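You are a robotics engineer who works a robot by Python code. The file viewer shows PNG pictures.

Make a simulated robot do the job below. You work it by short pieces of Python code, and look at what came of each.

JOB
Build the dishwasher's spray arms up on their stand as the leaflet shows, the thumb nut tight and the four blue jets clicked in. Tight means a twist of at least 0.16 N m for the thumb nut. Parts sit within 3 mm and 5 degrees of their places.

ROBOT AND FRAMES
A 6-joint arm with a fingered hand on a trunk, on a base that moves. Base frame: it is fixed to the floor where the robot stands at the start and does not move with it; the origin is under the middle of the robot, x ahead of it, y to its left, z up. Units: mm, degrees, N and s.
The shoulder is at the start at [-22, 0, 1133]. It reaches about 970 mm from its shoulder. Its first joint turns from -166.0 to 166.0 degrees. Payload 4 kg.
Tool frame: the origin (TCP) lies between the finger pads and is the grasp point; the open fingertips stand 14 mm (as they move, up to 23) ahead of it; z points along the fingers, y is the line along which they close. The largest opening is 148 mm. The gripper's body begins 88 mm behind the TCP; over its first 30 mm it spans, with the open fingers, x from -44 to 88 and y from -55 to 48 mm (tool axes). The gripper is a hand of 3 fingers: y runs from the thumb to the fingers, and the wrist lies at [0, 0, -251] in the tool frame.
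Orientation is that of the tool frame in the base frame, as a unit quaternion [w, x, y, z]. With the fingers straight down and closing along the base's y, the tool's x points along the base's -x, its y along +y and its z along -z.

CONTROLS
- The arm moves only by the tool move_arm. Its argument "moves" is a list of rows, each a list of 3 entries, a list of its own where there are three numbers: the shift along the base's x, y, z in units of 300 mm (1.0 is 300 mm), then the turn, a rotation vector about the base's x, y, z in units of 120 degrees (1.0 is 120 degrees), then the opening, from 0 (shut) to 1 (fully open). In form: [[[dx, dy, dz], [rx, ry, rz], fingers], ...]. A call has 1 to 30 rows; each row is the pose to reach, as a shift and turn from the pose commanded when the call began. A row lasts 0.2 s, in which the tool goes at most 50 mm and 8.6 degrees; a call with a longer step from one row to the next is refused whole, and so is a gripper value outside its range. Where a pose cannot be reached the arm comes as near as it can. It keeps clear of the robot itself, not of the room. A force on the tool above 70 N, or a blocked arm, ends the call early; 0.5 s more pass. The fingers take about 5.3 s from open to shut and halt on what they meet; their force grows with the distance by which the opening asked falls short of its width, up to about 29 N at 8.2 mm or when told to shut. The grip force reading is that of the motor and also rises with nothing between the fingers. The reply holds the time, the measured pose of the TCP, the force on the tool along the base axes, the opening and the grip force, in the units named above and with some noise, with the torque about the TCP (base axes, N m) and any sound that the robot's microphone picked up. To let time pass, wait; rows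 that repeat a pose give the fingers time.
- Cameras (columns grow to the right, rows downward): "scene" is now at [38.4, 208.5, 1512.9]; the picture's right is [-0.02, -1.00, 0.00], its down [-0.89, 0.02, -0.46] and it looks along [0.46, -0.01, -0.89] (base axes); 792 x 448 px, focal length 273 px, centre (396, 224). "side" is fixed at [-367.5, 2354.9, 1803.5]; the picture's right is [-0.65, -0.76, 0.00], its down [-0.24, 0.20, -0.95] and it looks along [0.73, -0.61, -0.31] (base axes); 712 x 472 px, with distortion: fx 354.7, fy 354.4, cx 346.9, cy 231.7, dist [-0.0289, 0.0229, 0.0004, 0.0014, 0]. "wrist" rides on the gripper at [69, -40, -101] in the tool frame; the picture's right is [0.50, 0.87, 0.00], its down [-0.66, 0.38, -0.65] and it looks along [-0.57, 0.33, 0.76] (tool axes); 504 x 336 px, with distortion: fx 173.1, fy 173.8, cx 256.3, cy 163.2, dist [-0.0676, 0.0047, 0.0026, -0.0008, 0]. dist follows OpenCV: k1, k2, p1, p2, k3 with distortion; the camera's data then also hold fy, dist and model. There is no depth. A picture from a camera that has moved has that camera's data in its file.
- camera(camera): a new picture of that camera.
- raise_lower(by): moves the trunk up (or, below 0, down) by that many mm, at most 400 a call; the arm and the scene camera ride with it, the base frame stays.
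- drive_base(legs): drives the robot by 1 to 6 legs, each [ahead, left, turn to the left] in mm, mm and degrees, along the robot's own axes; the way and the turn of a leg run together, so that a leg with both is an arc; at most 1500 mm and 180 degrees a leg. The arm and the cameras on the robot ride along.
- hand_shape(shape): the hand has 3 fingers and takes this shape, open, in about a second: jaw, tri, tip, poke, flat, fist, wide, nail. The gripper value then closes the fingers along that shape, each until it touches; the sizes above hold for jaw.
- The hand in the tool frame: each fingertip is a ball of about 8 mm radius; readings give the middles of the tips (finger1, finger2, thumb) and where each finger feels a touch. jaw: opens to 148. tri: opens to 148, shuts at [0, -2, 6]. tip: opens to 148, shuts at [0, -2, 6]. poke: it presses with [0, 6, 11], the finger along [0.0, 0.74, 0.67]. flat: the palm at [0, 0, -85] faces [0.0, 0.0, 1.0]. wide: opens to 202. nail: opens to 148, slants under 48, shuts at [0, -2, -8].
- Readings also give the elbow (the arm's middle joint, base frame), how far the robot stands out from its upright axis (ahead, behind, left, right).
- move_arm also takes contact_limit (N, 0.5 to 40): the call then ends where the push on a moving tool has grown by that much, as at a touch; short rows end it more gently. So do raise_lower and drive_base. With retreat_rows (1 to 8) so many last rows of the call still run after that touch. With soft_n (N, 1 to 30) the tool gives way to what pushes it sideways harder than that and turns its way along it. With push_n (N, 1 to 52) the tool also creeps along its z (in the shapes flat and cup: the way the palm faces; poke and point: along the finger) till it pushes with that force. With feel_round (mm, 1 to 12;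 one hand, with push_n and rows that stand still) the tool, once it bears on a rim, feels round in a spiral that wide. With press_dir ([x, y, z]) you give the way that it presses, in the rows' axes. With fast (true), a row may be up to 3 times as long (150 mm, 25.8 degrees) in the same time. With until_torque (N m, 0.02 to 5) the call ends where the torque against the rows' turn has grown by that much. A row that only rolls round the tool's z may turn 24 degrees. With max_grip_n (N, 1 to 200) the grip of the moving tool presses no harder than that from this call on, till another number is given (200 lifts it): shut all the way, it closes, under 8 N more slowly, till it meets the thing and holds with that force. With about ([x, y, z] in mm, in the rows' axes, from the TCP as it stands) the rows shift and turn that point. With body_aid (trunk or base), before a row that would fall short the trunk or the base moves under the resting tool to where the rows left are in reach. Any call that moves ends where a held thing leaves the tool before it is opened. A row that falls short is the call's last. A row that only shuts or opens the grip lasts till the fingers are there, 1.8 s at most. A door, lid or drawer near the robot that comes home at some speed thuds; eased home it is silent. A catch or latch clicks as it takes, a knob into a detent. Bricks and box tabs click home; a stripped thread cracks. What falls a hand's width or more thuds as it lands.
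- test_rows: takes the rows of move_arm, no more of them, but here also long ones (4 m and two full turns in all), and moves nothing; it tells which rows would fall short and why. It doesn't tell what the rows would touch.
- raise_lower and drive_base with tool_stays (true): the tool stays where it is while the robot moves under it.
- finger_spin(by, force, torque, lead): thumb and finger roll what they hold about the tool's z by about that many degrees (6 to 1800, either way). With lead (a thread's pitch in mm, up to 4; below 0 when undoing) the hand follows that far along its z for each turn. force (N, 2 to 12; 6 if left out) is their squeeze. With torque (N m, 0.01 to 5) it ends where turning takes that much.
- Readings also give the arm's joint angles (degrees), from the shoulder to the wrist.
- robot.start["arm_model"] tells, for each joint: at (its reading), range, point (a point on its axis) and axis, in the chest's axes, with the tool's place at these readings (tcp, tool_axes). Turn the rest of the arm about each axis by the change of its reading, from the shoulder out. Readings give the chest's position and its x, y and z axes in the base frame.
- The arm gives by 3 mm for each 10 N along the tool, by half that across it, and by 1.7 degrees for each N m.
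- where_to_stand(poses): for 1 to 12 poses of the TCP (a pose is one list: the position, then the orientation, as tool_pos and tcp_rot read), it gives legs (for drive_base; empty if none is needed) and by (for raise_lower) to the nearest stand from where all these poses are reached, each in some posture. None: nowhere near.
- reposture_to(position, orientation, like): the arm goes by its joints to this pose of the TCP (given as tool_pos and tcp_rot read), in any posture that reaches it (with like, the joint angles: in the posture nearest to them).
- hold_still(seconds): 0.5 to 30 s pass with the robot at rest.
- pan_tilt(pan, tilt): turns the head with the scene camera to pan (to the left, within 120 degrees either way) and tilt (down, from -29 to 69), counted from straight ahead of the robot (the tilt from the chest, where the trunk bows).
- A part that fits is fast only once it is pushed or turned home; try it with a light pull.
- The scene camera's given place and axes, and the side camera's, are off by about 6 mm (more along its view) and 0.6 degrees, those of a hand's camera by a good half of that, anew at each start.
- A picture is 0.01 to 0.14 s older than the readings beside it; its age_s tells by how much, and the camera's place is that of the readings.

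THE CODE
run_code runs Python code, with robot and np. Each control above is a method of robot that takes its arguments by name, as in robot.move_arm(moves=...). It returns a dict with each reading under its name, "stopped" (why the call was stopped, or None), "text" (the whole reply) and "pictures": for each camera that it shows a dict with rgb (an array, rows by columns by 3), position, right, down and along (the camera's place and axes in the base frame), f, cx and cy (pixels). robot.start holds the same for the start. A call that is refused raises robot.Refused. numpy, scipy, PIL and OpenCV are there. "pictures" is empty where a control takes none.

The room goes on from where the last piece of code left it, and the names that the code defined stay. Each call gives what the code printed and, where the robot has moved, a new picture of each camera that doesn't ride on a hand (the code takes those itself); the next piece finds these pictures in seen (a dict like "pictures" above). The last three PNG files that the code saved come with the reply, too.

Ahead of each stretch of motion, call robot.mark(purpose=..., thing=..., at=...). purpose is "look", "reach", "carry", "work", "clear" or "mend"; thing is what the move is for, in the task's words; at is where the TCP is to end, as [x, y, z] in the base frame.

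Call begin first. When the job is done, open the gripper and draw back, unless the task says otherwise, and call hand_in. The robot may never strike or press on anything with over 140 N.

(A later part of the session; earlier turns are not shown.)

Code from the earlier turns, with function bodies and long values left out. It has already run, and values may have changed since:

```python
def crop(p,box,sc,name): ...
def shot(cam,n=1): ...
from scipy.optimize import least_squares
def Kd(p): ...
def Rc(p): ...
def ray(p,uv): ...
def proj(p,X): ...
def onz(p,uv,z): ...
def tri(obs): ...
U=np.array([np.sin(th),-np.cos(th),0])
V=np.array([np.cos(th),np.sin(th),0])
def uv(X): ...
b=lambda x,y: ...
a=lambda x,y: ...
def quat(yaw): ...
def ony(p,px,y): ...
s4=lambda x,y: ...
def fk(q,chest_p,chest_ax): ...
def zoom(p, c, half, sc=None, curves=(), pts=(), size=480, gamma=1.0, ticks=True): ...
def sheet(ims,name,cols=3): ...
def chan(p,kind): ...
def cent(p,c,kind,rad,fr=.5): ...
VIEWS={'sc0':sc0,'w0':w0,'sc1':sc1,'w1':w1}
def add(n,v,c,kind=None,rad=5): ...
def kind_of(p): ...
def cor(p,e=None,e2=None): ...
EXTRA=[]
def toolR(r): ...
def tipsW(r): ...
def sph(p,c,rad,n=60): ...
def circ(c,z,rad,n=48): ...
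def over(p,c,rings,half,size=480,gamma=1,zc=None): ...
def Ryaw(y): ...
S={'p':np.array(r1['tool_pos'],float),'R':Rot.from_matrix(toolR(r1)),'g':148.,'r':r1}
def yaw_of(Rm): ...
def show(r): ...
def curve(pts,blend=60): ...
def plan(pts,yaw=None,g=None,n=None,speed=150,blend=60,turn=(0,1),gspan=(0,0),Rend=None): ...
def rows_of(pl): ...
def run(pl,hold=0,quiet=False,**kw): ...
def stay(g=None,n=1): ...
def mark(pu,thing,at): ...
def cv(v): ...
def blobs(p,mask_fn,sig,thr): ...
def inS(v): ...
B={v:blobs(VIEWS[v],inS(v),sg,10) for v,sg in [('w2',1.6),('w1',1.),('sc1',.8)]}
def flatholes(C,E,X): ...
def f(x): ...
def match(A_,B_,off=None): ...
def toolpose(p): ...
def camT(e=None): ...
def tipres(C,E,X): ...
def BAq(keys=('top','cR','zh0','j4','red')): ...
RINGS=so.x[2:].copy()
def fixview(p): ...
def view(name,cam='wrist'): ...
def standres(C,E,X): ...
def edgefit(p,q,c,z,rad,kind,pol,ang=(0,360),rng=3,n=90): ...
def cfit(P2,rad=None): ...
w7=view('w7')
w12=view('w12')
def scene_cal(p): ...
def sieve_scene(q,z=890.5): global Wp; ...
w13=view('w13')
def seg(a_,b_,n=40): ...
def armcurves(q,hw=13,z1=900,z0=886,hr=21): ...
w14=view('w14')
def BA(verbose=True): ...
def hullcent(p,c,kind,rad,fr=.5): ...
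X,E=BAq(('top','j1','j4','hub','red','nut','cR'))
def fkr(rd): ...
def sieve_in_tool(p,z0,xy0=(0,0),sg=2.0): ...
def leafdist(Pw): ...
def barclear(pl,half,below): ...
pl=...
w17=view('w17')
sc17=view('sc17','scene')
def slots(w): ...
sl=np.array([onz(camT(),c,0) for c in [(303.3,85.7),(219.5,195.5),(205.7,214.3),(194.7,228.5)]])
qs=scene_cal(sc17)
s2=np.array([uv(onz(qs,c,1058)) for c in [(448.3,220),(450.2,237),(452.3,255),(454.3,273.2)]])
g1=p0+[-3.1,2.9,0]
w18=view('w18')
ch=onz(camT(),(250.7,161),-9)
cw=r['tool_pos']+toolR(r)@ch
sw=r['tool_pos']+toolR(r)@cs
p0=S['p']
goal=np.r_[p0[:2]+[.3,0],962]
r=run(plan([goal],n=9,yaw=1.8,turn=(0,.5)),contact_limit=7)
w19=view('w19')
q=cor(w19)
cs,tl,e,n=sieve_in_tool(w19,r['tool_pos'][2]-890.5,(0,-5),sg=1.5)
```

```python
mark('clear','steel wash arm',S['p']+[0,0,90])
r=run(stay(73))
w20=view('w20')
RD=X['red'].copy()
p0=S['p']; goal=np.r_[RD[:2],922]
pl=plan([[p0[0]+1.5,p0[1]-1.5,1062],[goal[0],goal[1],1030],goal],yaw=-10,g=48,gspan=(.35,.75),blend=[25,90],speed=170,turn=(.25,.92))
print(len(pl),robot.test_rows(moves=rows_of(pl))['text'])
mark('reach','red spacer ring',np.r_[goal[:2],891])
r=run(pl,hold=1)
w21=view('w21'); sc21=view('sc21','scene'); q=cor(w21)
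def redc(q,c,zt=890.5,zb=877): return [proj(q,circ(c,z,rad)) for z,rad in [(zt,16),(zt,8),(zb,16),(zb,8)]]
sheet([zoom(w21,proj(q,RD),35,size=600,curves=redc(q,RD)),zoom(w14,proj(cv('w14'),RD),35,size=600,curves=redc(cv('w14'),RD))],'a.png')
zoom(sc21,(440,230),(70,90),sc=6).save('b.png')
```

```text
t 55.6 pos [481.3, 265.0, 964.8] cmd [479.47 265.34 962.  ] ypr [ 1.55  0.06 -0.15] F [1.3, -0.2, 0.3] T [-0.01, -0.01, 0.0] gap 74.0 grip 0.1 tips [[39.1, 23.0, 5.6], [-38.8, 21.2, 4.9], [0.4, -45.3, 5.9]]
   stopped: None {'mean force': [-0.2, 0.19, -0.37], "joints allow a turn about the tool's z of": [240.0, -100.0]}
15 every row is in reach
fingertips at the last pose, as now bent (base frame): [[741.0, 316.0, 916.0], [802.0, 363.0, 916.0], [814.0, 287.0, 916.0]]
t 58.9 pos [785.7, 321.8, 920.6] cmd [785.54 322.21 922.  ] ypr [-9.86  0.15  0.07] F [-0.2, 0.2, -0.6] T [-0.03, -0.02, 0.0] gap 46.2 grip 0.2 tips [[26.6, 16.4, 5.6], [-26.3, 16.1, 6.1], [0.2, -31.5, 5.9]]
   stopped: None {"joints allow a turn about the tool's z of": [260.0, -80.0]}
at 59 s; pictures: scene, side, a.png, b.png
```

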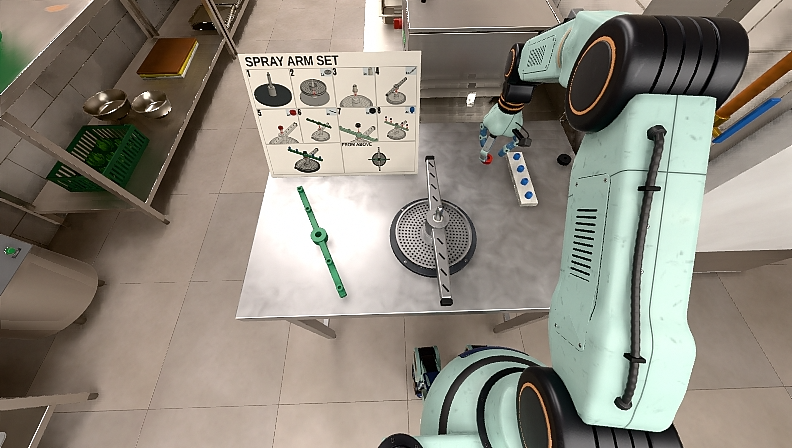

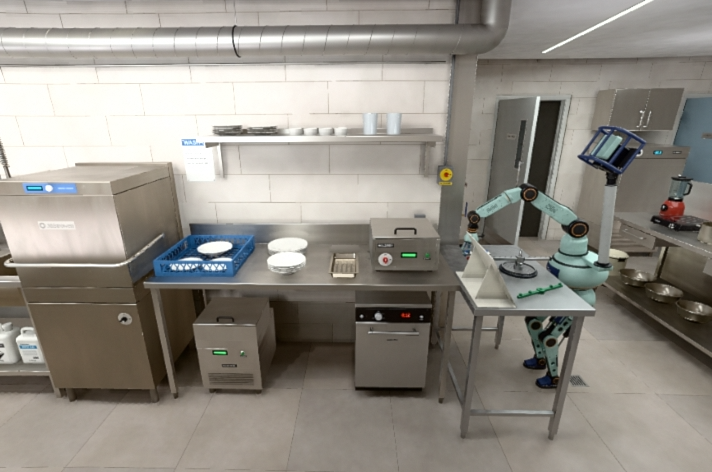

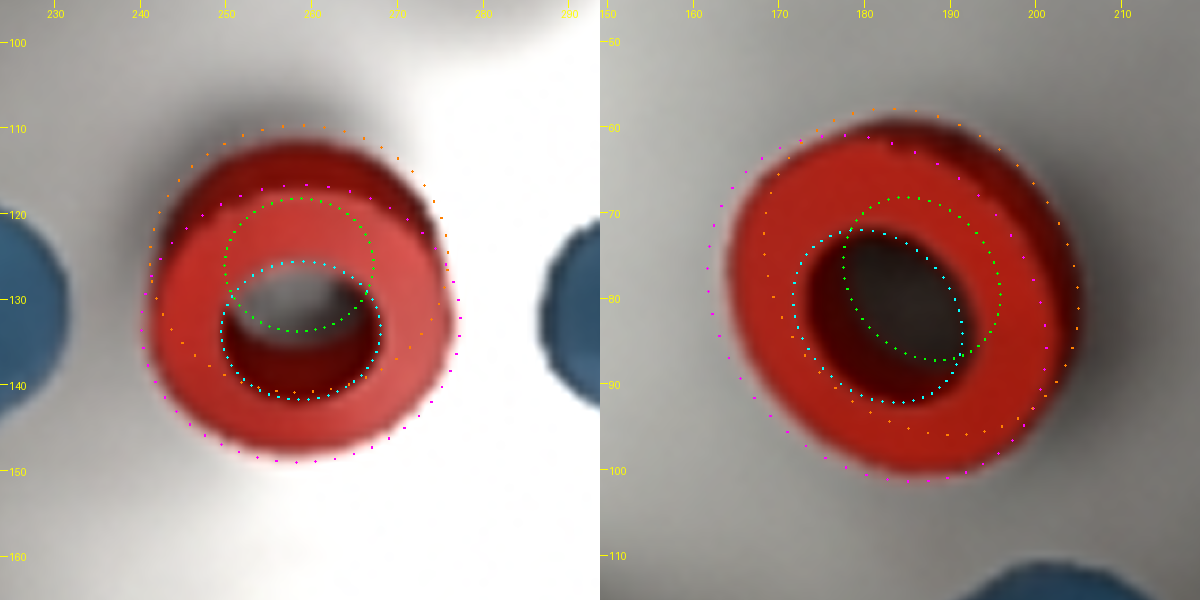

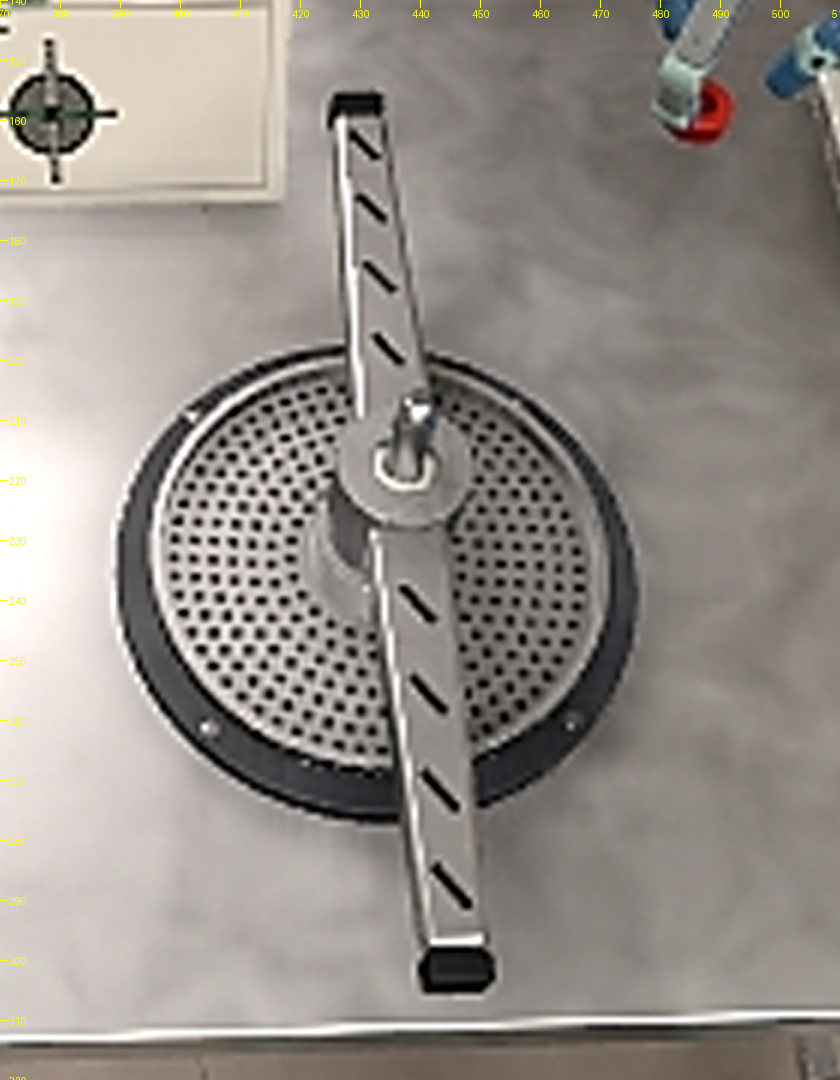

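```python
qs=scene_cal(sc21); s2=np.array([uv(onz(qs,cent(sc21,c,'dark',4.5),965)) for c in [(430.5,164),(431.7,174.5),(433,186),(434.6,198),(439.6,240.5),(441.5,255.5),(443.2,271.3),(445,287.3)]]); print('steel arm yaw',np.degrees(np.polyfit(s2[:,1],s2[:,0],1)[0]))
RD=onz(q,hullcent(w21,(258.5,130),'red',27),884); print(RD)
goal=S['p']+(np.r_[RD[:2],889.5]-toolR(r)@[1,.6,0]-r['tool_pos']); goal[2]=888
mark('reach','red spacer ring',goal)
r=run(plan([goal],n=6,g=40,gspan=(.3,.8)),contact_limit=2.5)
S['p']=np.r_[goal[:2],S['p'][2]]; S['R']=Ryaw(-10)
w22=view('w22'); q=cor(w22)
zoom(w22,(258,145),60,size=800,curves=redc(q,RD,889,879)).save('a.png')
```

```text
steel arm yaw -0.14134899888252858
[785.72 322.53 884.  ]
t 61.0 pos [786.9, 322.4, 895.2] cmd [786.9 322.4 895.2] ypr [-9.86  0.04  0.11] F [0.4, 0.3, 1.5] T [-0.01, 0.02, 0.02] gap 40.0 grip 0.1 tips [[23.5, 13.4, 5.6], [-24.5, 14.5, 6.5], [-0.3, -27.7, 6.6]]
   stopped: stopped in row 6: the force on the tool changed by as much as was asked; the commanded pose now lies on the row's line, as far along as the tool got {'touch': [None, [-25.5, 11.2, 15.6], [-0.4, -30.2, 14.3]], "joints allow a turn about the tool's z of": [260.0, -80.0], 'stopped in row 6': "the force on the tool changed by as much as was asked; the commanded pose now lies on the row's line, as far along as the tool got"}
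at 61 s; pictures: scene, side, a.png
```

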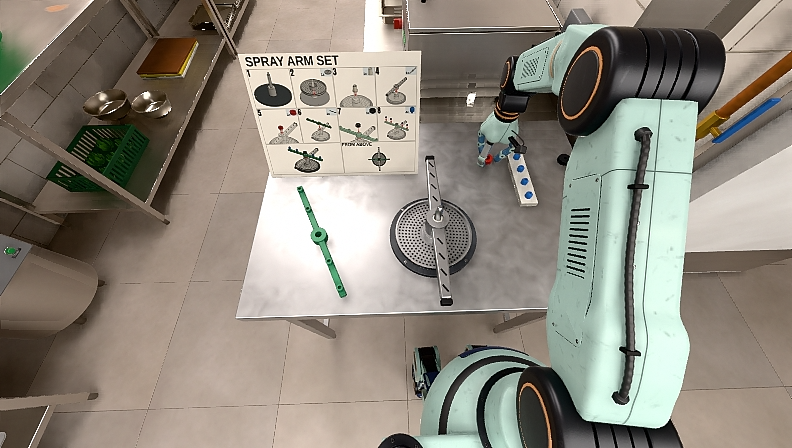

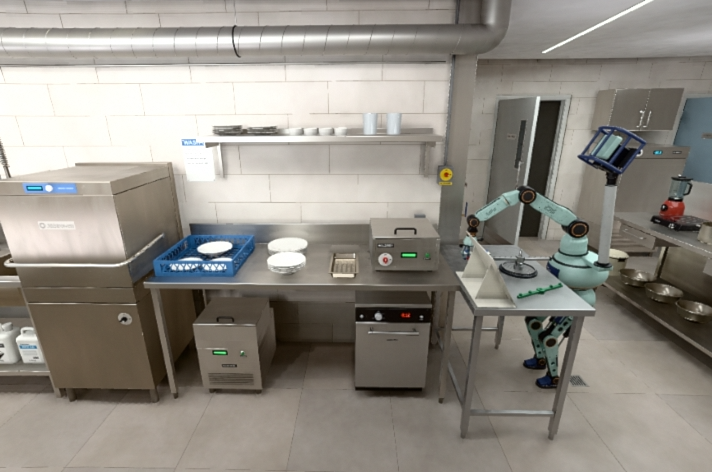

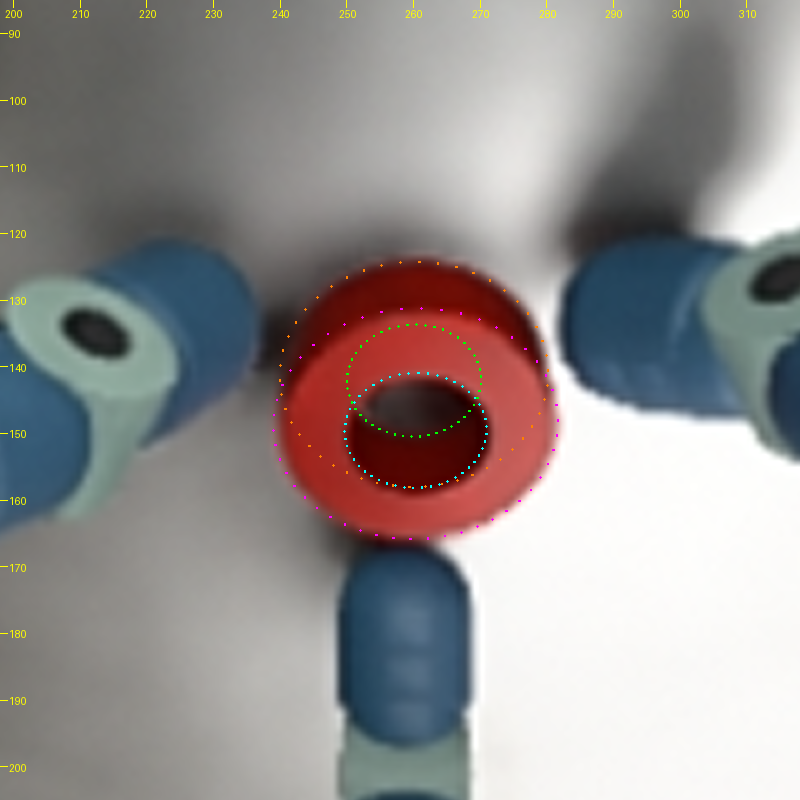

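```python
r=run(stay(0,2),max_grip_n=9)
w23=view('w23'); q=cor(w23)
zoom(w23,(258,145),60,size=800,curves=redc(q,RD,889,879)).save('a.png')
```

```text
t 62.4 pos [786.8, 322.3, 895.0] cmd [786.72 323.09 895.2 ] ypr [-9.86  0.04  0.11] F [-1.1, 0.5, 0.2] T [-0.02, -0.01, 0.0] gap 28.0 grip 9.5 tips [[18.3, 10.2, 4.8], [-18.7, 10.9, 5.6], [0.6, -20.8, 6.0]]
   stopped: None {'mean force': [0.23, -0.05, 1.05], 'touch': [[14.1, 7.7, 4.8], [-13.7, 7.2, 4.6], [-0.8, -15.6, 5.7]], "joints allow a turn about the tool's z of": [260.0, -80.0]}
at 62 s; pictures: scene, side, a.png
```

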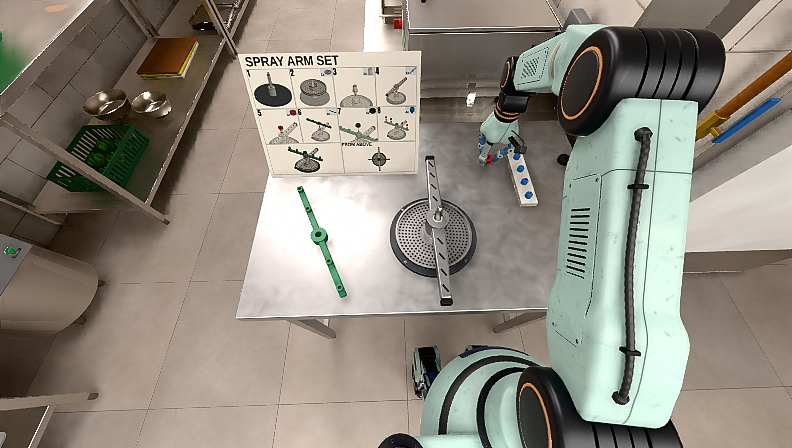

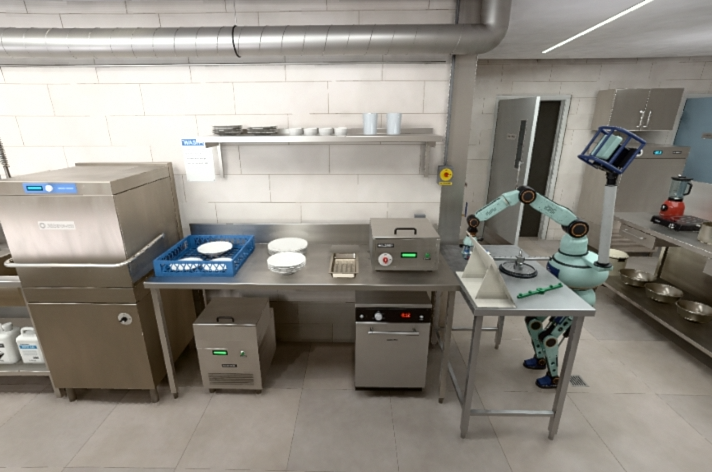

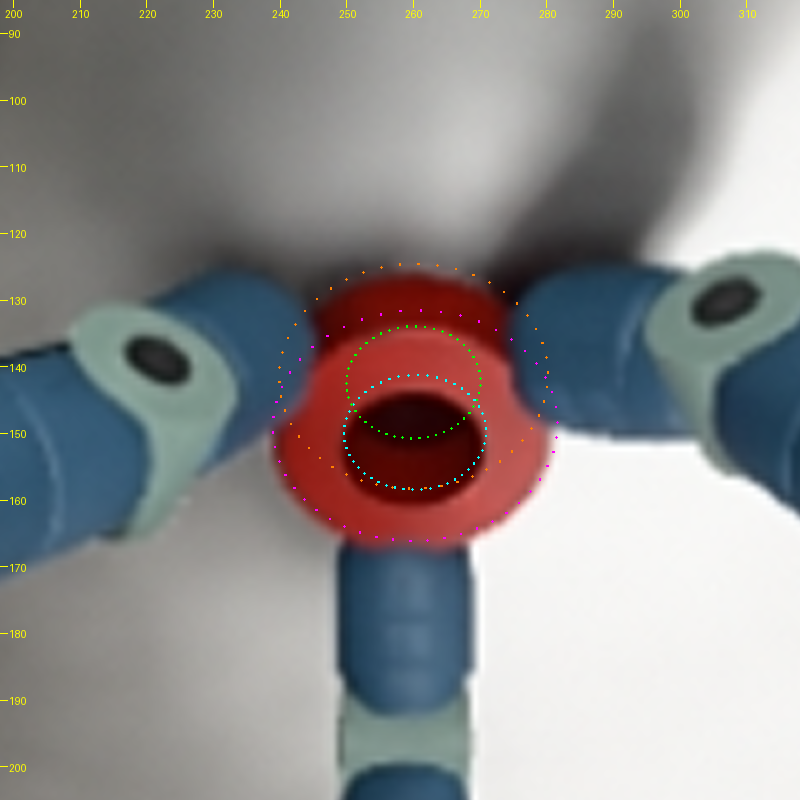

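```python
STH=np.array([484.5,261.7,1021])
cr=onz(camT(),(259.8,152.2),4); print(cr)
yw=10
goal=np.r_[STH[:2]-Ryaw(yw).apply(cr)[:2],1043]
p0=S['p']
pl=plan([[p0[0],p0[1],1060],[goal[0],goal[1],1066],goal],yaw=yw,blend=[130,22],speed=160,turn=(.1,.9))
mark('carry','red spacer ring',np.r_[goal[:2],988])
r=run(pl,hold=1)
w24=view('w24'); sc24=view('sc24','scene'); q=cor(w24)
cs,tl,e,n=sieve_in_tool(w24,r['tool_pos'][2]-891,(0,0),sg=1.1); sw=r['tool_pos']+toolR(r)@cs; print(cs,tl,e,n,sw)
cw=r['tool_pos']+toolR(r)@cr; print(cw)
sheet([zoom(w24,(260,135),45,size=800,curves=[proj(q,circ(sw,z,rad)) for z,rad in [(973.5,25),(973.5,7.5),(1009,7.5),(1021,3)]]+[proj(q,circ(cw,cw[2],8)),proj(q,circ(cw,cw[2]-10,15))]),
zoom(sc24,(440,205),30,size=800)],'a.png')
```

```text
[0.19 0.69 4.  ]
t 65.4 pos [485.8, 260.4, 1043.8] cmd [ 485.19  261.51 1043.  ] ypr [10.17 -0.04  0.16] F [-0.7, -0.1, 0.1] T [-0.01, -0.01, 0.02] gap 28.2 grip 9.0 tips [[18.5, 11.7, 5.3], [-19.4, 10.3, 5.6], [0.6, -20.8, 6.0]]
   stopped: None {'touch': [[13.6, 7.6, 4.3], [-13.8, 6.1, 6.4], [-1.1, -15.0, 5.9]], "joints allow a turn about the tool's z of": [250.0, -90.0]}
[ -1.18   1.32 151.78] [-0.08 -0.32] 0.06600842582696842 168 [485.4  262.51 892.02]
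[ 485.12  260.6  1039.8 ]
at 65 s; pictures: scene, side, a.png
```

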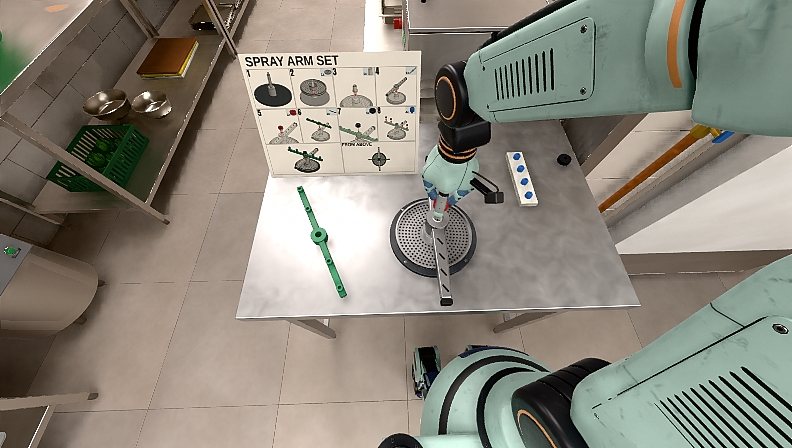

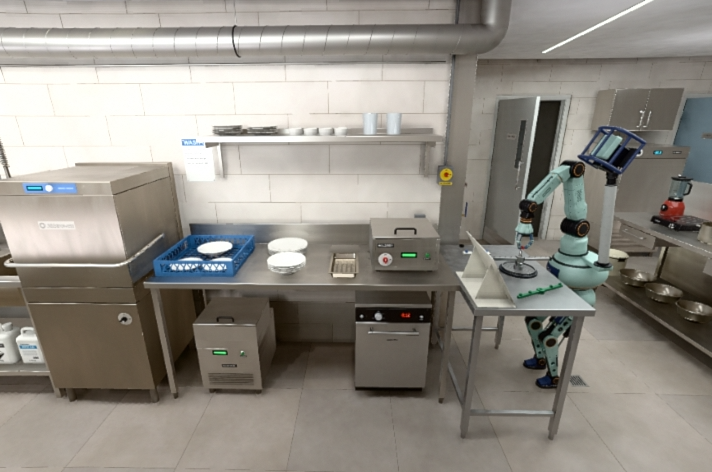

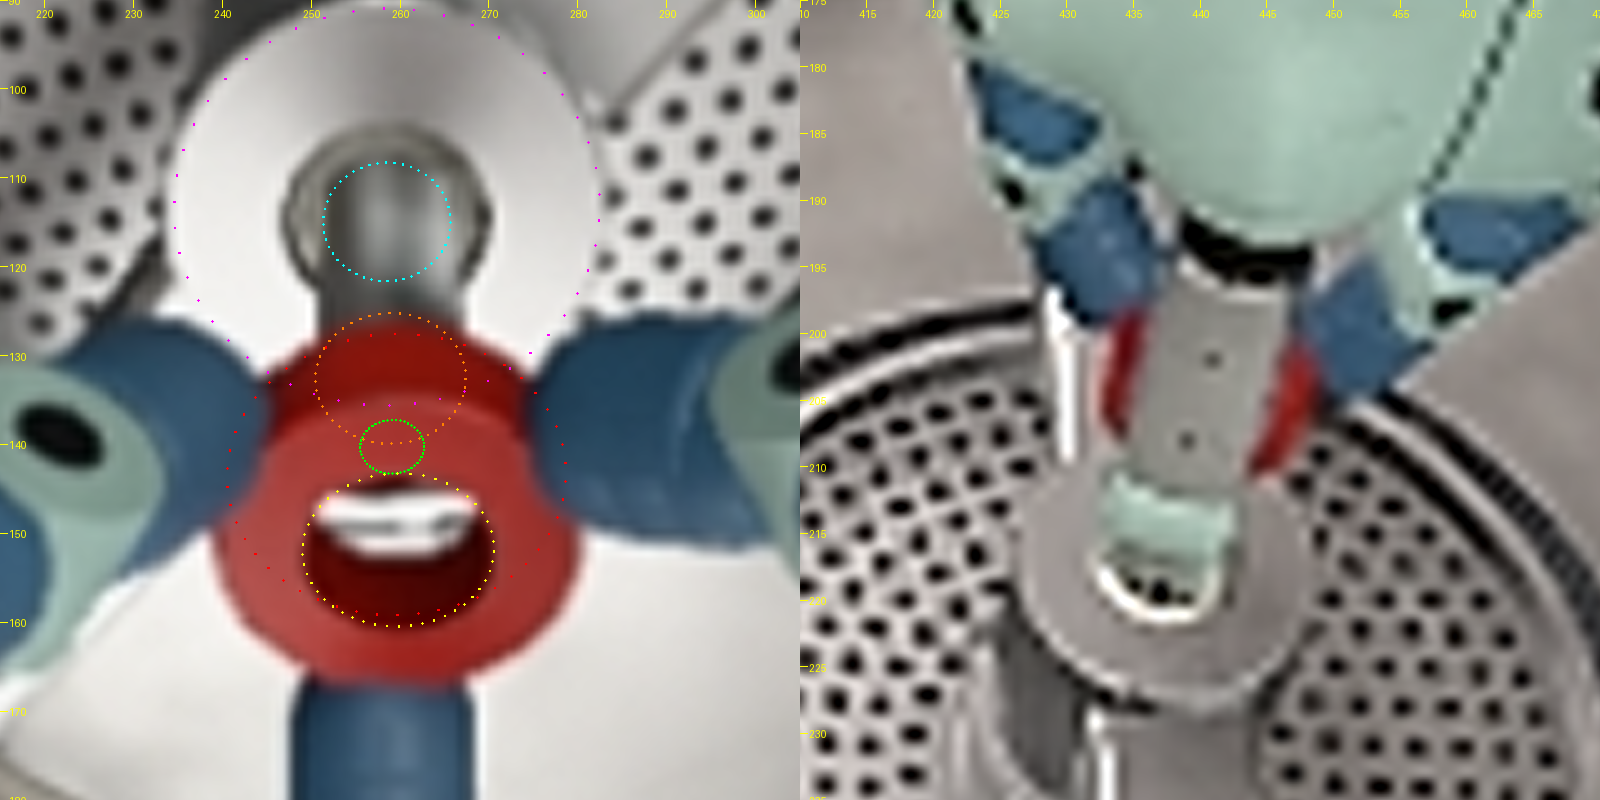

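```python
p0=S['p']; g1=p0+[.2,1.8,0]
r=run(plan([np.r_[g1[:2],1028]],n=4),contact_limit=3)
w25=view('w25'); q=cor(w25)
cs,tl,e,n=sieve_in_tool(w25,r['tool_pos'][2]-891,(0,0),sg=1.1); sw=r['tool_pos']+toolR(r)@cs; print(cs,tl,e,n,sw)
cw=r['tool_pos']+toolR(r)@cr; print(cw)
zoom(w25,(260,145),30,size=800,curves=[proj(q,circ(sw,z+sw[2]-891,rad)) for z,rad in [(973.5,7.5),(1011.5,6.5),(1021,3)]]+[proj(q,circ(cw,cw[2],8)),proj(q,circ(cw,cw[2]-10,8))]).save('a.png')
```

```text
t 67.1 pos [485.3, 261.1, 1028.2] cmd [ 485.3  261.1 1028.2] ypr [10.17  0.   -0.  ] F [0.0, -1.2, 0.9] T [-0.03, 0.03, 0.02] gap 28.2 grip 9.0 tips [[18.3, 11.1, 4.6], [-19.4, 10.3, 5.6], [0.6, -20.8, 6.0]]
   stopped: stopped in row 4: the force on the tool changed by as much as was asked; the commanded pose now lies on the row's line, as far along as the tool got {'touch': [[14.3, 8.8, 5.1], [-14.2, 6.6, 4.9], [-1.2, -14.9, 5.6]], "joints allow a turn about the tool's z of": [250.0, -90.0], 'stopped in row 4': "the force on the tool changed by as much as was asked; the commanded pose now lies on the row's line, as far along as the tool got"}
[  0.63   1.   137.8 ] [-0.17 -0.38] 0.06394414564771012 164 [484.12 261.08 890.4 ]
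[ 484.61  261.29 1024.2 ]
at 67 s; pictures: scene, side, a.png
```

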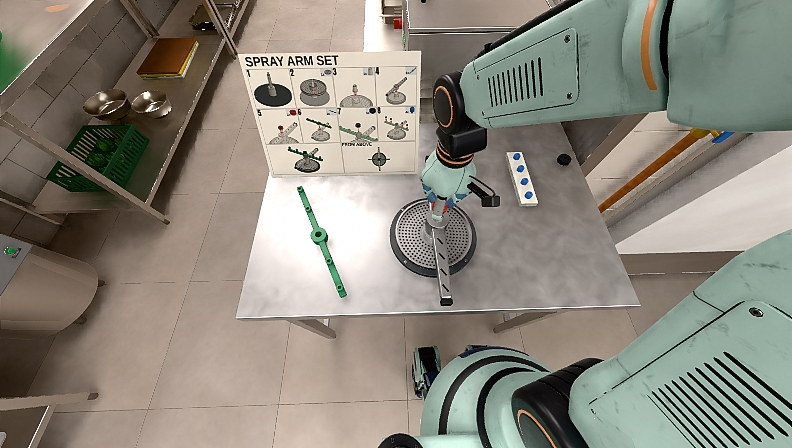

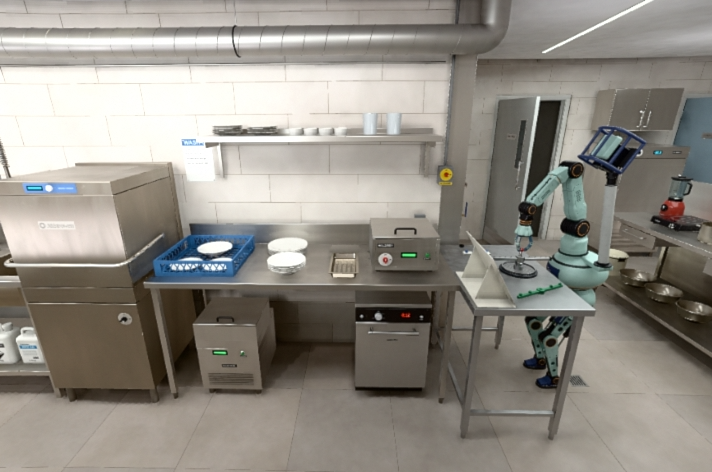

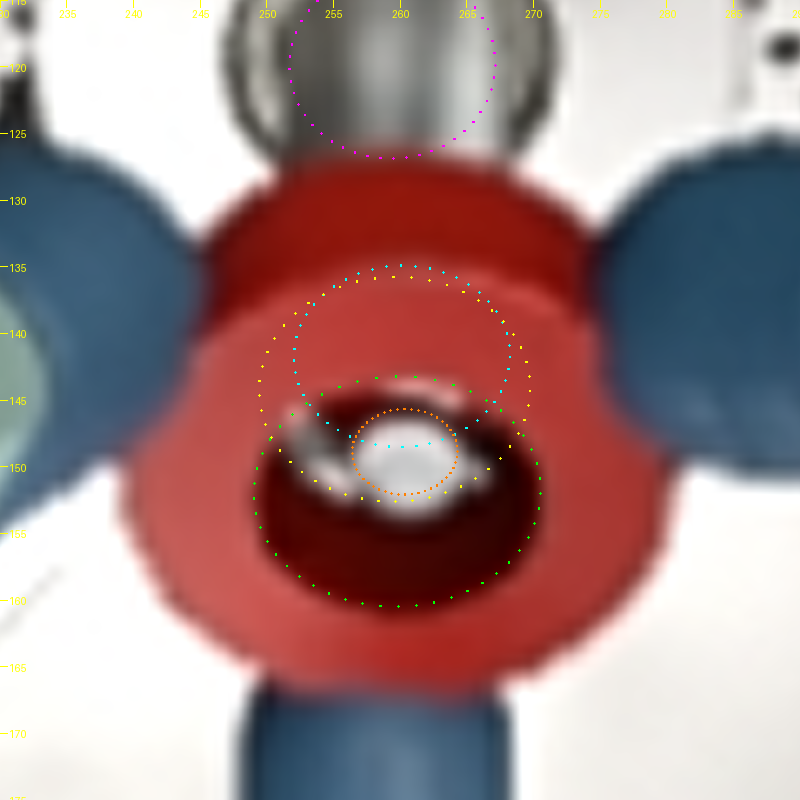

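```python
S['R']=Ryaw(10)
p0=S['p']; goal=np.r_[p0[:2]+[-.5,0],986.5]
mark('carry','red spacer ring',goal)
r=run(plan([np.r_[goal[:2],1026.5],goal],n=12,blend=1),contact_limit=4.5)
w26=view('w26'); q=cor(w26)
cs,tl,e,n=sieve_in_tool(w26,r['tool_pos'][2]-891,(0,0),sg=1.3); sw=r['tool_pos']+toolR(r)@cs; print(cs,tl,e,n,sw)
zoom(w26,(260,150),65,size=800,curves=[proj(q,circ(sw,z+sw[2]-891,rad)) for z,rad in [(973.5,15),(973.5,25),(1011.5,6.5),(1021,3)]]).save('a.png')
```

```text
t 69.8 pos [485.4, 261.0, 994.0] cmd [485.4 261.  994. ] ypr [10.17  0.   -0.  ] F [0.4, -0.5, 0.5] T [-0.03, -0.04, -0.02] gap 28.3 grip 8.7 tips [[18.9, 10.8, 5.1], [-17.8, 9.3, 5.3], [0.6, -20.8, 6.0]]
   stopped: stopped in row 11: the force on the tool changed by as much as was asked; the commanded pose now lies on the row's line, as far along as the tool got {'touch': [[14.6, 8.0, 4.7], [-14.3, 6.9, 5.4], [-0.9, -16.2, 6.4]], "joints allow a turn about the tool's z of": [250.0, -90.0], 'stopped in row 11': "the force on the tool changed by as much as was asked; the commanded pose now lies on the row's line, as far along as the tool got"}
[ -0.65   1.66 102.67] [-0.22 -0.23] 0.062052071129592434 143 [484.32 262.42 891.33]
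at 70 s; pictures: scene, side, a.png
```

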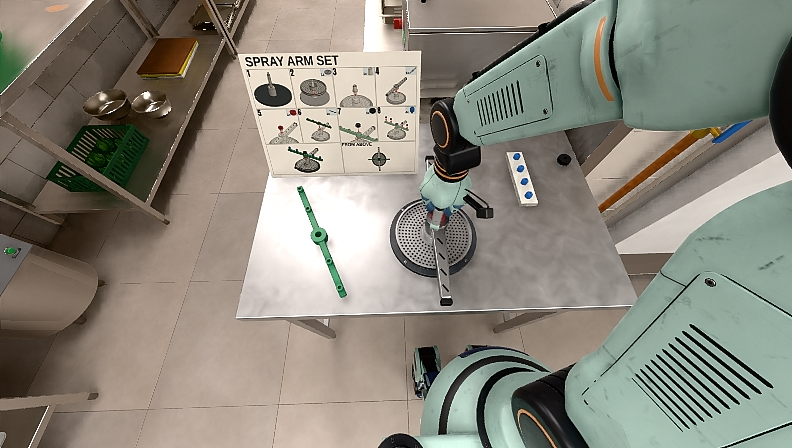

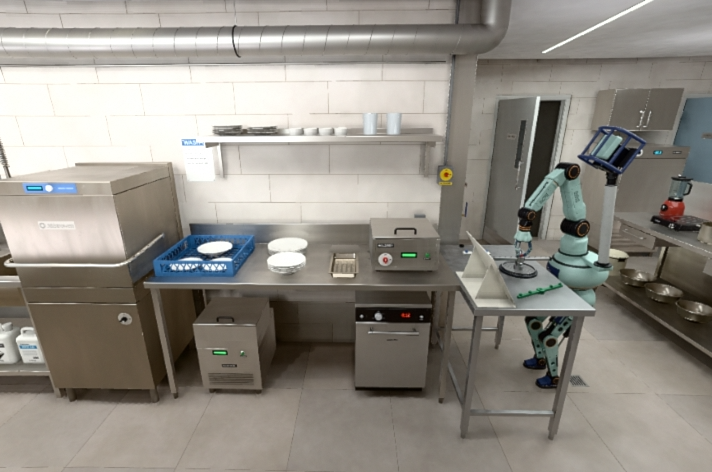

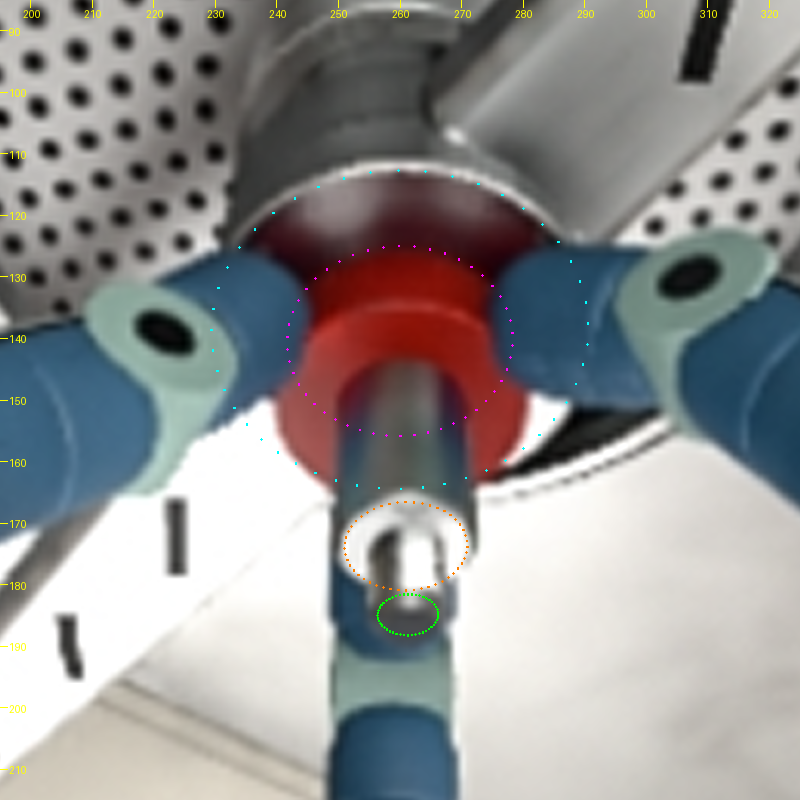

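```python
S['R']=Ryaw(10)
mark('clear','red spacer ring',S['p']+[0,0,60])
r=run(stay(44))
w27=view('w27'); q=cor(w27)
cs,tl,e,n=sieve_in_tool(w27,r['tool_pos'][2]-891,(0,0),sg=1.3); sw=r['tool_pos']+toolR(r)@cs; print(cs,tl,e,n,sw)
zoom(w27,(260,150),50,size=800,curves=[proj(q,circ(sw,z+sw[2]-891,rad)) for z,rad in [(973.5,15),(973.5,25),(983.5,15)]]).save('a.png')
sheet([zoom(sc21,(320,240),(35,62),sc=7),zoom(w17,(405,115),(35,45),sc=7),zoom(VIEWS['w5'],(322,232),(30,30),sc=8)],'b.png')
zoom(w27,(252,168),(252,168),sc=3).save('c.png')
```

```text
t 71.0 pos [484.5, 262.5, 993.6] cmd [485.4 261.  994. ] ypr [10.17  0.   -0.  ] F [-0.5, 0.3, 0.6] T [0.0, 0.0, 0.02] gap 44.6 grip 0.1 tips [[26.1, 16.4, 6.3], [-24.7, 15.2, 4.9], [0.3, -29.8, 6.5]]
   stopped: None {'mean force': [0.1, -0.5, 0.29], "joints allow a turn about the tool's z of": [250.0, -90.0]}
[  0.59   0.77 102.47] [-0.46  0.05] 0.07268802462046153 140 [483.54 262.4  891.13]
at 71 s; pictures: scene, side, a.png, b.png, c.png
```

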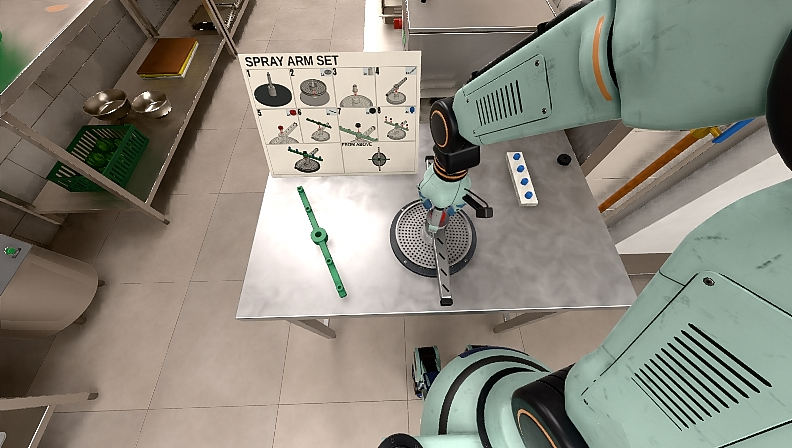

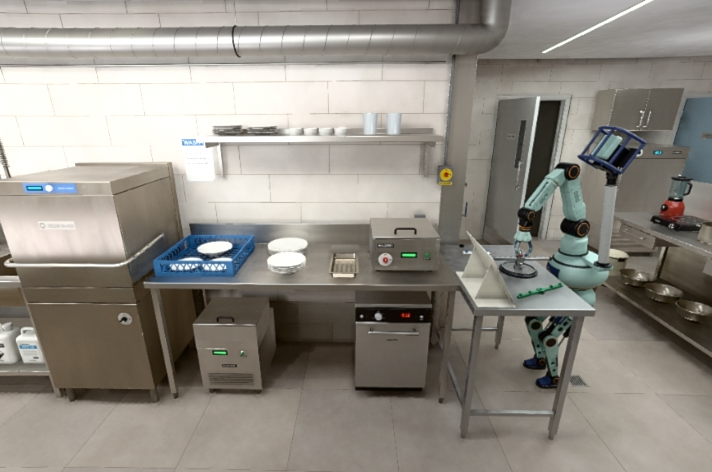

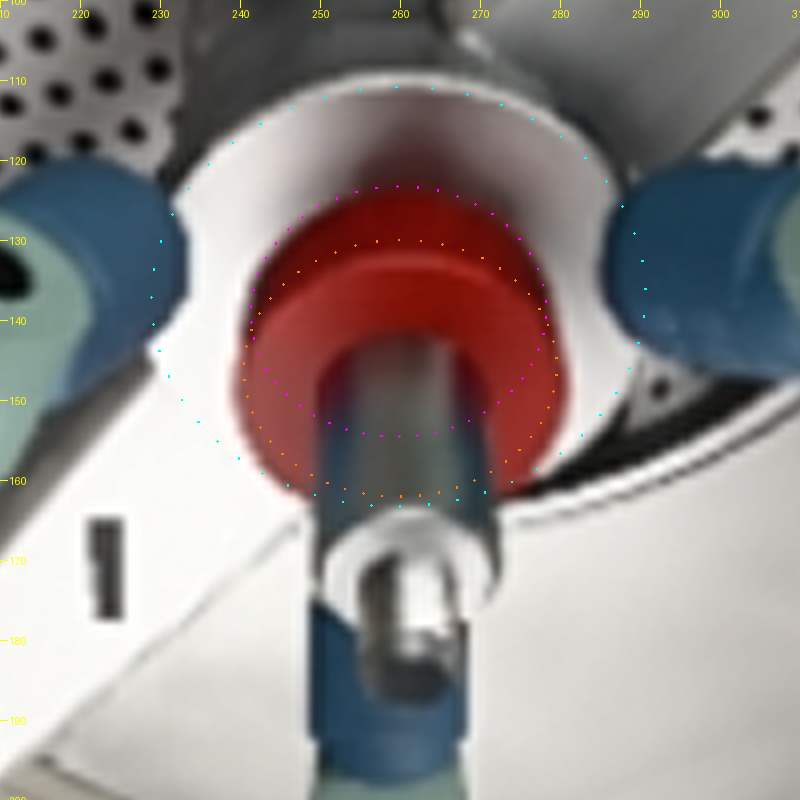

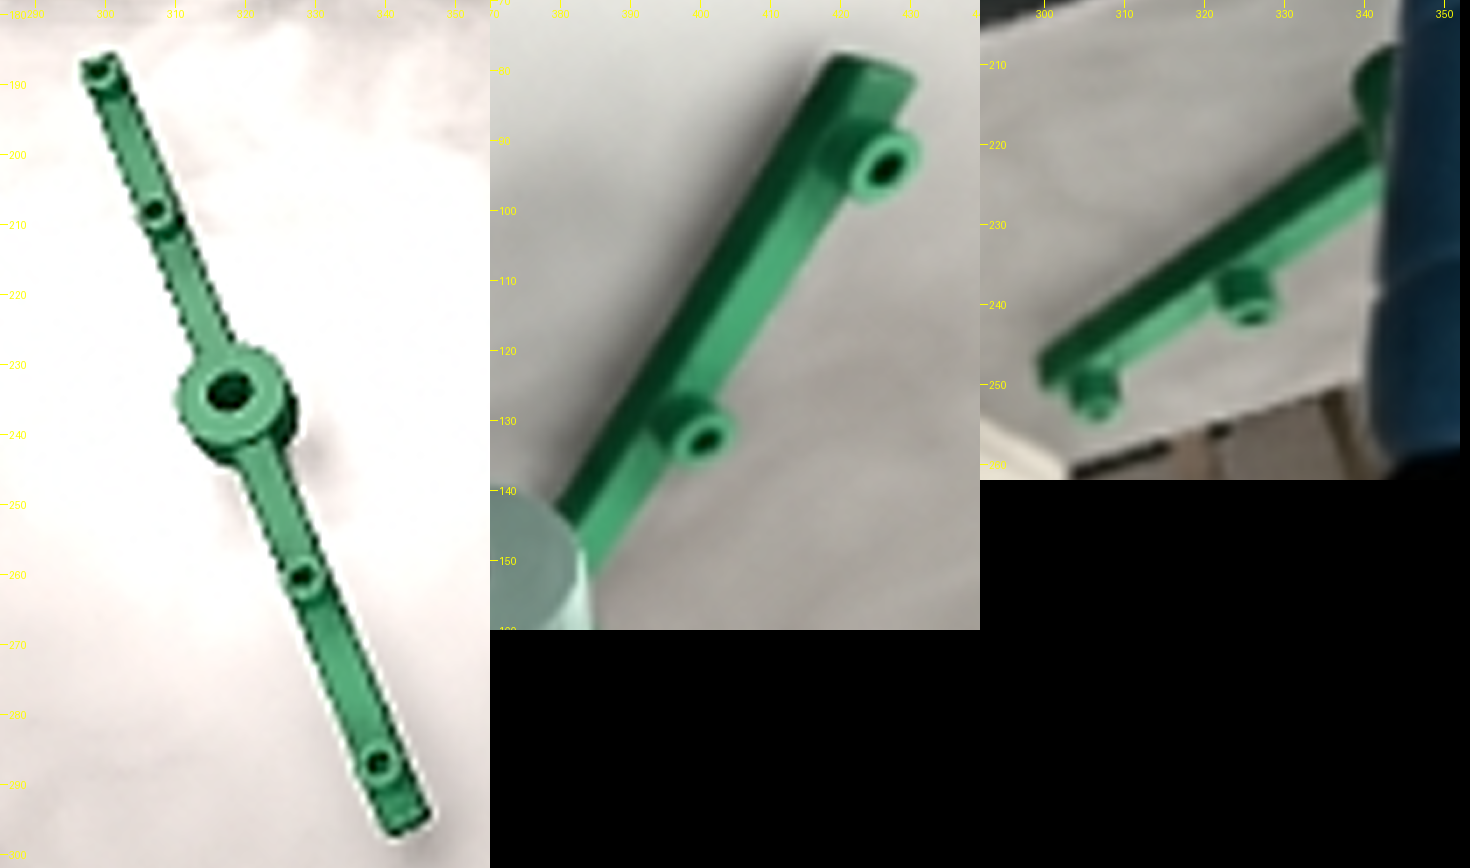

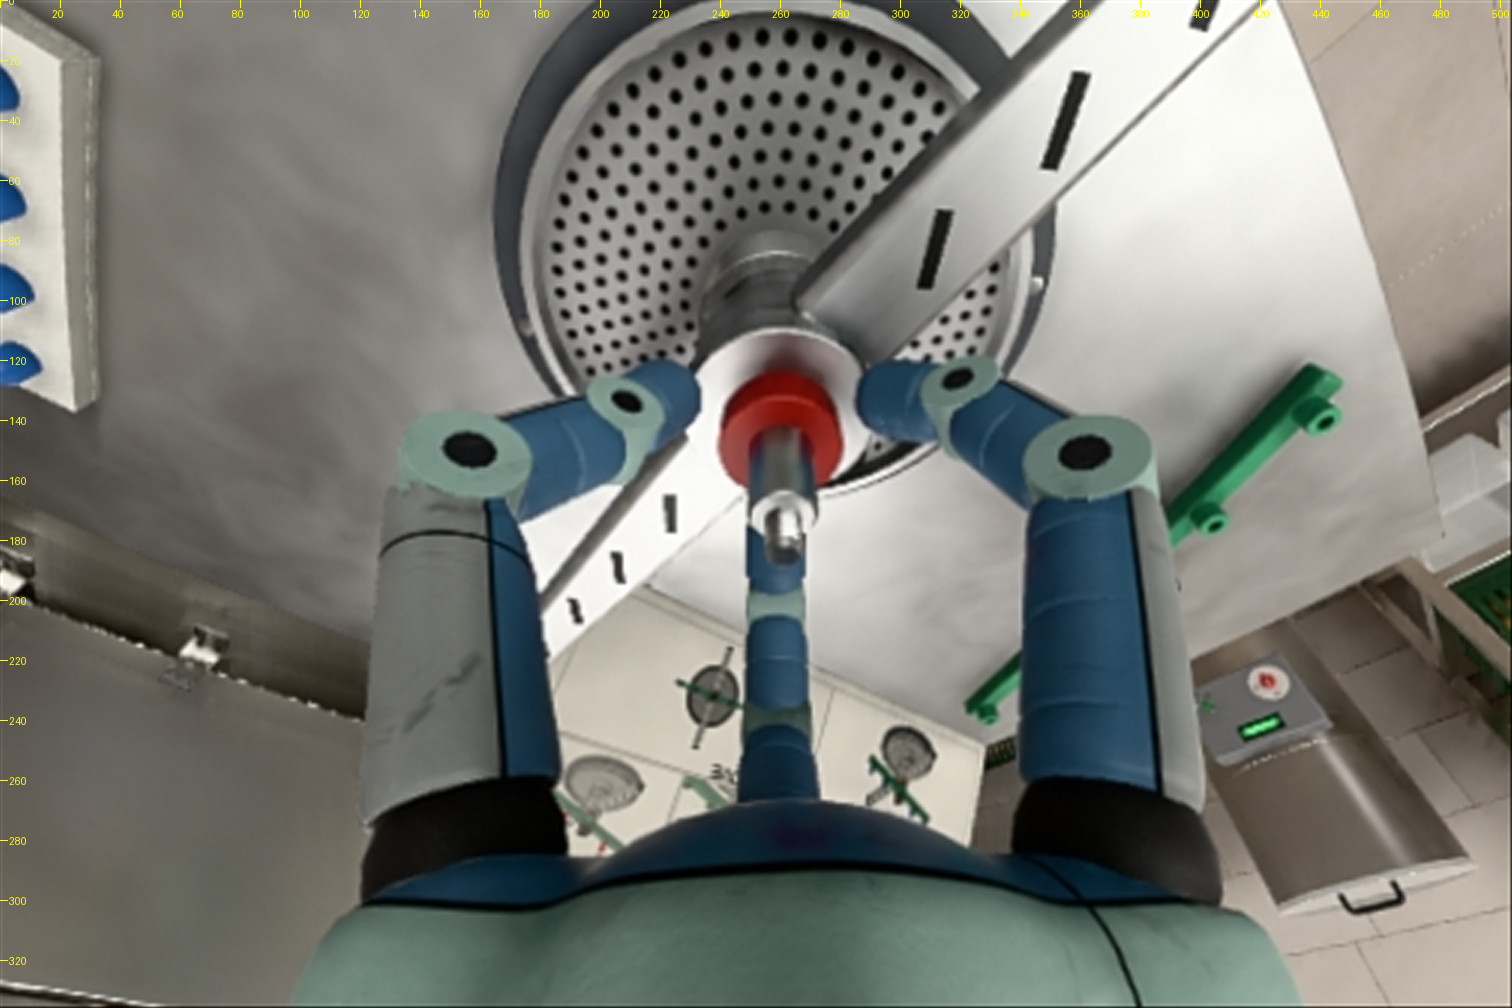

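```python
q_old=camT()
ANC=np.array([[0,0,6.],[0,0,15.]]); ANCo=ANC+[-1.5,1.4,4.3]
ANCc=(ANCo-q_old['position'])@Rc(q_old)
def ancres(C,E,X):
    q=camT(C['wrist']); return (((ANC[:1]-q['position'])@Rc(q)-ANCc[:1])/.6).ravel()
EXTRA[:]=[flatholes,ancres,standres]
VIEWS['sc21']=sc21
for n,c in [('g1',(299,188)),('g2',(307,208)),('g3',(328,260.3)),('g4',(339,287))]:
    add(n,'sc1',c,'darkG',2.6); add(n,'sc8',c,'darkG',2.6)
for n,c in [('g1',(233,246.3)),('g2',(260,253.5)),('g3',(321.5,270.5)),('g4',(352,279))]: add(n,'sc0',c,'darkG',2.4)
add('g4','w17',(426.5,93.7),'darkG',4); add('g3','w17',(400.8,132.7),'darkG',3.5)
for n,c in [('j4',(58,62)),('j3',(61,90)),('j2',(64,113)),('j1',(66,133))]: add(n,'w17',c,'blue',12)
X,E=BAq(('top','j1','j4','hub','red','nut','cR','g1','g2','g3','g4','ghub','zh0'))
for v in E: print(v,Rc(VIEWS[v])@E[v][:3],E[v][3:])
zt=np.mean([X[n][2] for n in X if n.startswith('zh')]); Wp=onz(cv('w2'),B['w2'],zt)[:,:2]
so=least_squares(f,[701,1.5,36.,8.1],loss='soft_l1',f_scale=.2); print(so.x,RINGS); RINGS=so.x[2:].copy()
for w,sg in ((w7,1.8),(w12,1.1),(w13,1.6),(w17,1.1),(w19,1.5),(w24,1.1),(w27,1.3)):
    rd=w['rd']; cs=sieve_in_tool(w,rd['tool_pos'][2]-894,(1,-2),sg=sg)[0]; print(yaw_of(toolR(rd))[0].round(),rd['tool_pos']+toolR(rd)@cs)
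G=np.array([X[k] for k in ('g1','g2','g3','g4')]); print(np.linalg.norm(G[:,:2]-X['ghub'][:2],axis=1),np.degrees(np.arctan2((G[0]-G[3])@V,(G[0]-G[3])@U)))
```

```text
cost 22.970587530896243 370
{'scene': array([-2.71, -5.32,  1.81,  0.18,  0.16,  0.45]), 'wrist': array([-2.47,  1.11, -1.89,  0.05,  0.15, -0.04])} {'scene': array([2.03, 1.87, 1.85, 0.13, 0.15, 0.14]), 'wrist': array([0.6 , 0.61, 0.56, 0.11, 0.11, 0.13])}
cR [ 699.93 -183.06  880.54] [645.52 326.68 880.54] [3.14 1.85 2.6 ]
g1 [314.53 594.19 912.19] [-158.15  653.44  912.19] [1.63 2.77 3.48]
g2 [294.73 528.01 911.16] [-129.13  590.75  911.16] [1.49 2.38 3.39]
g3 [248.28 375.83 909.74] [-63.08 446.   909.74] [1.18 1.36 1.99]
g4 [228.04 308.63 910.03] [-33.72 382.25 910.03] [1.18 1.24 1.97]
ghub [271.71 452.21 903.17] [-96.15 518.72 903.17] [1.37 2.   3.37]
hub [833.02 369.62 914.29] [378.98 828.81 914.29] [0.98 0.98 1.14]
j1 [842.22 261.1  901.95] [457.78 753.63 901.95] [0.93 0.94 1.08]
j4 [752.58 160.12 901.84] [457.55 618.6  901.84] [0.81 0.78 1.03]
nut [945.2  161.1  889.77] [601.16 746.96 889.77] [1.77 1.19 1.54]
red [784.86 321.11 887.94] [375.05 760.56 887.94] [0.88 0.9  1.16]
top [ 483.98  260.05 1024.02] [ 190.17  515.46 1024.02] [0.86 1.05 1.61]
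zh0 [644.59 -53.76 883.65] [518.39 386.85 883.65] [0.93 0.89 1.17]
sc0 [0.02 0.15 0.15] [-0.    0.02  0.01]
sc1 [ 0.07  0.18 -0.01] [ 0.01 -0.01 -0.  ]
sc8 [0.14 0.21 0.02] [ 0.   -0.01  0.01]
w0 [0.25 0.57 0.26] [-0.03  0.01 -0.01]
w1 [-0.71  0.25  0.86] [-0.    0.01 -0.02]
w14 [-0.65  0.19  0.3 ] [ 0.01 -0.02  0.04]
w17 [-0.18 -0.18 -0.02] [ 0.01  0.03 -0.03]
w2 [ 0.92 -0.28 -0.21] [ 0.02 -0.    0.02]
w5 [ 0.12 -0.93 -1.27] [ 0.01  0.   -0.  ]
w8 [ 0.05 -0.32 -0.19] [ 0.01 -0.    0.  ]
[682.88 -22.89  42.82   5.12] [36.04  8.11]
20.0 [483.65 258.15 900.41]
-35.0 [482.1  256.67 902.  ]
-35.0 [479.72 258.43 901.67]
0.0 [483.51 257.71 902.02]
2.0 [477.74 261.46 900.78]
10.0 [485.77 257.65 901.99]
10.0 [483.52 257.23 902.  ]
[148.3   79.22  79.89 150.07] 114.64793439127612
at 71 s; pictures: none, as the robot has not moved
```

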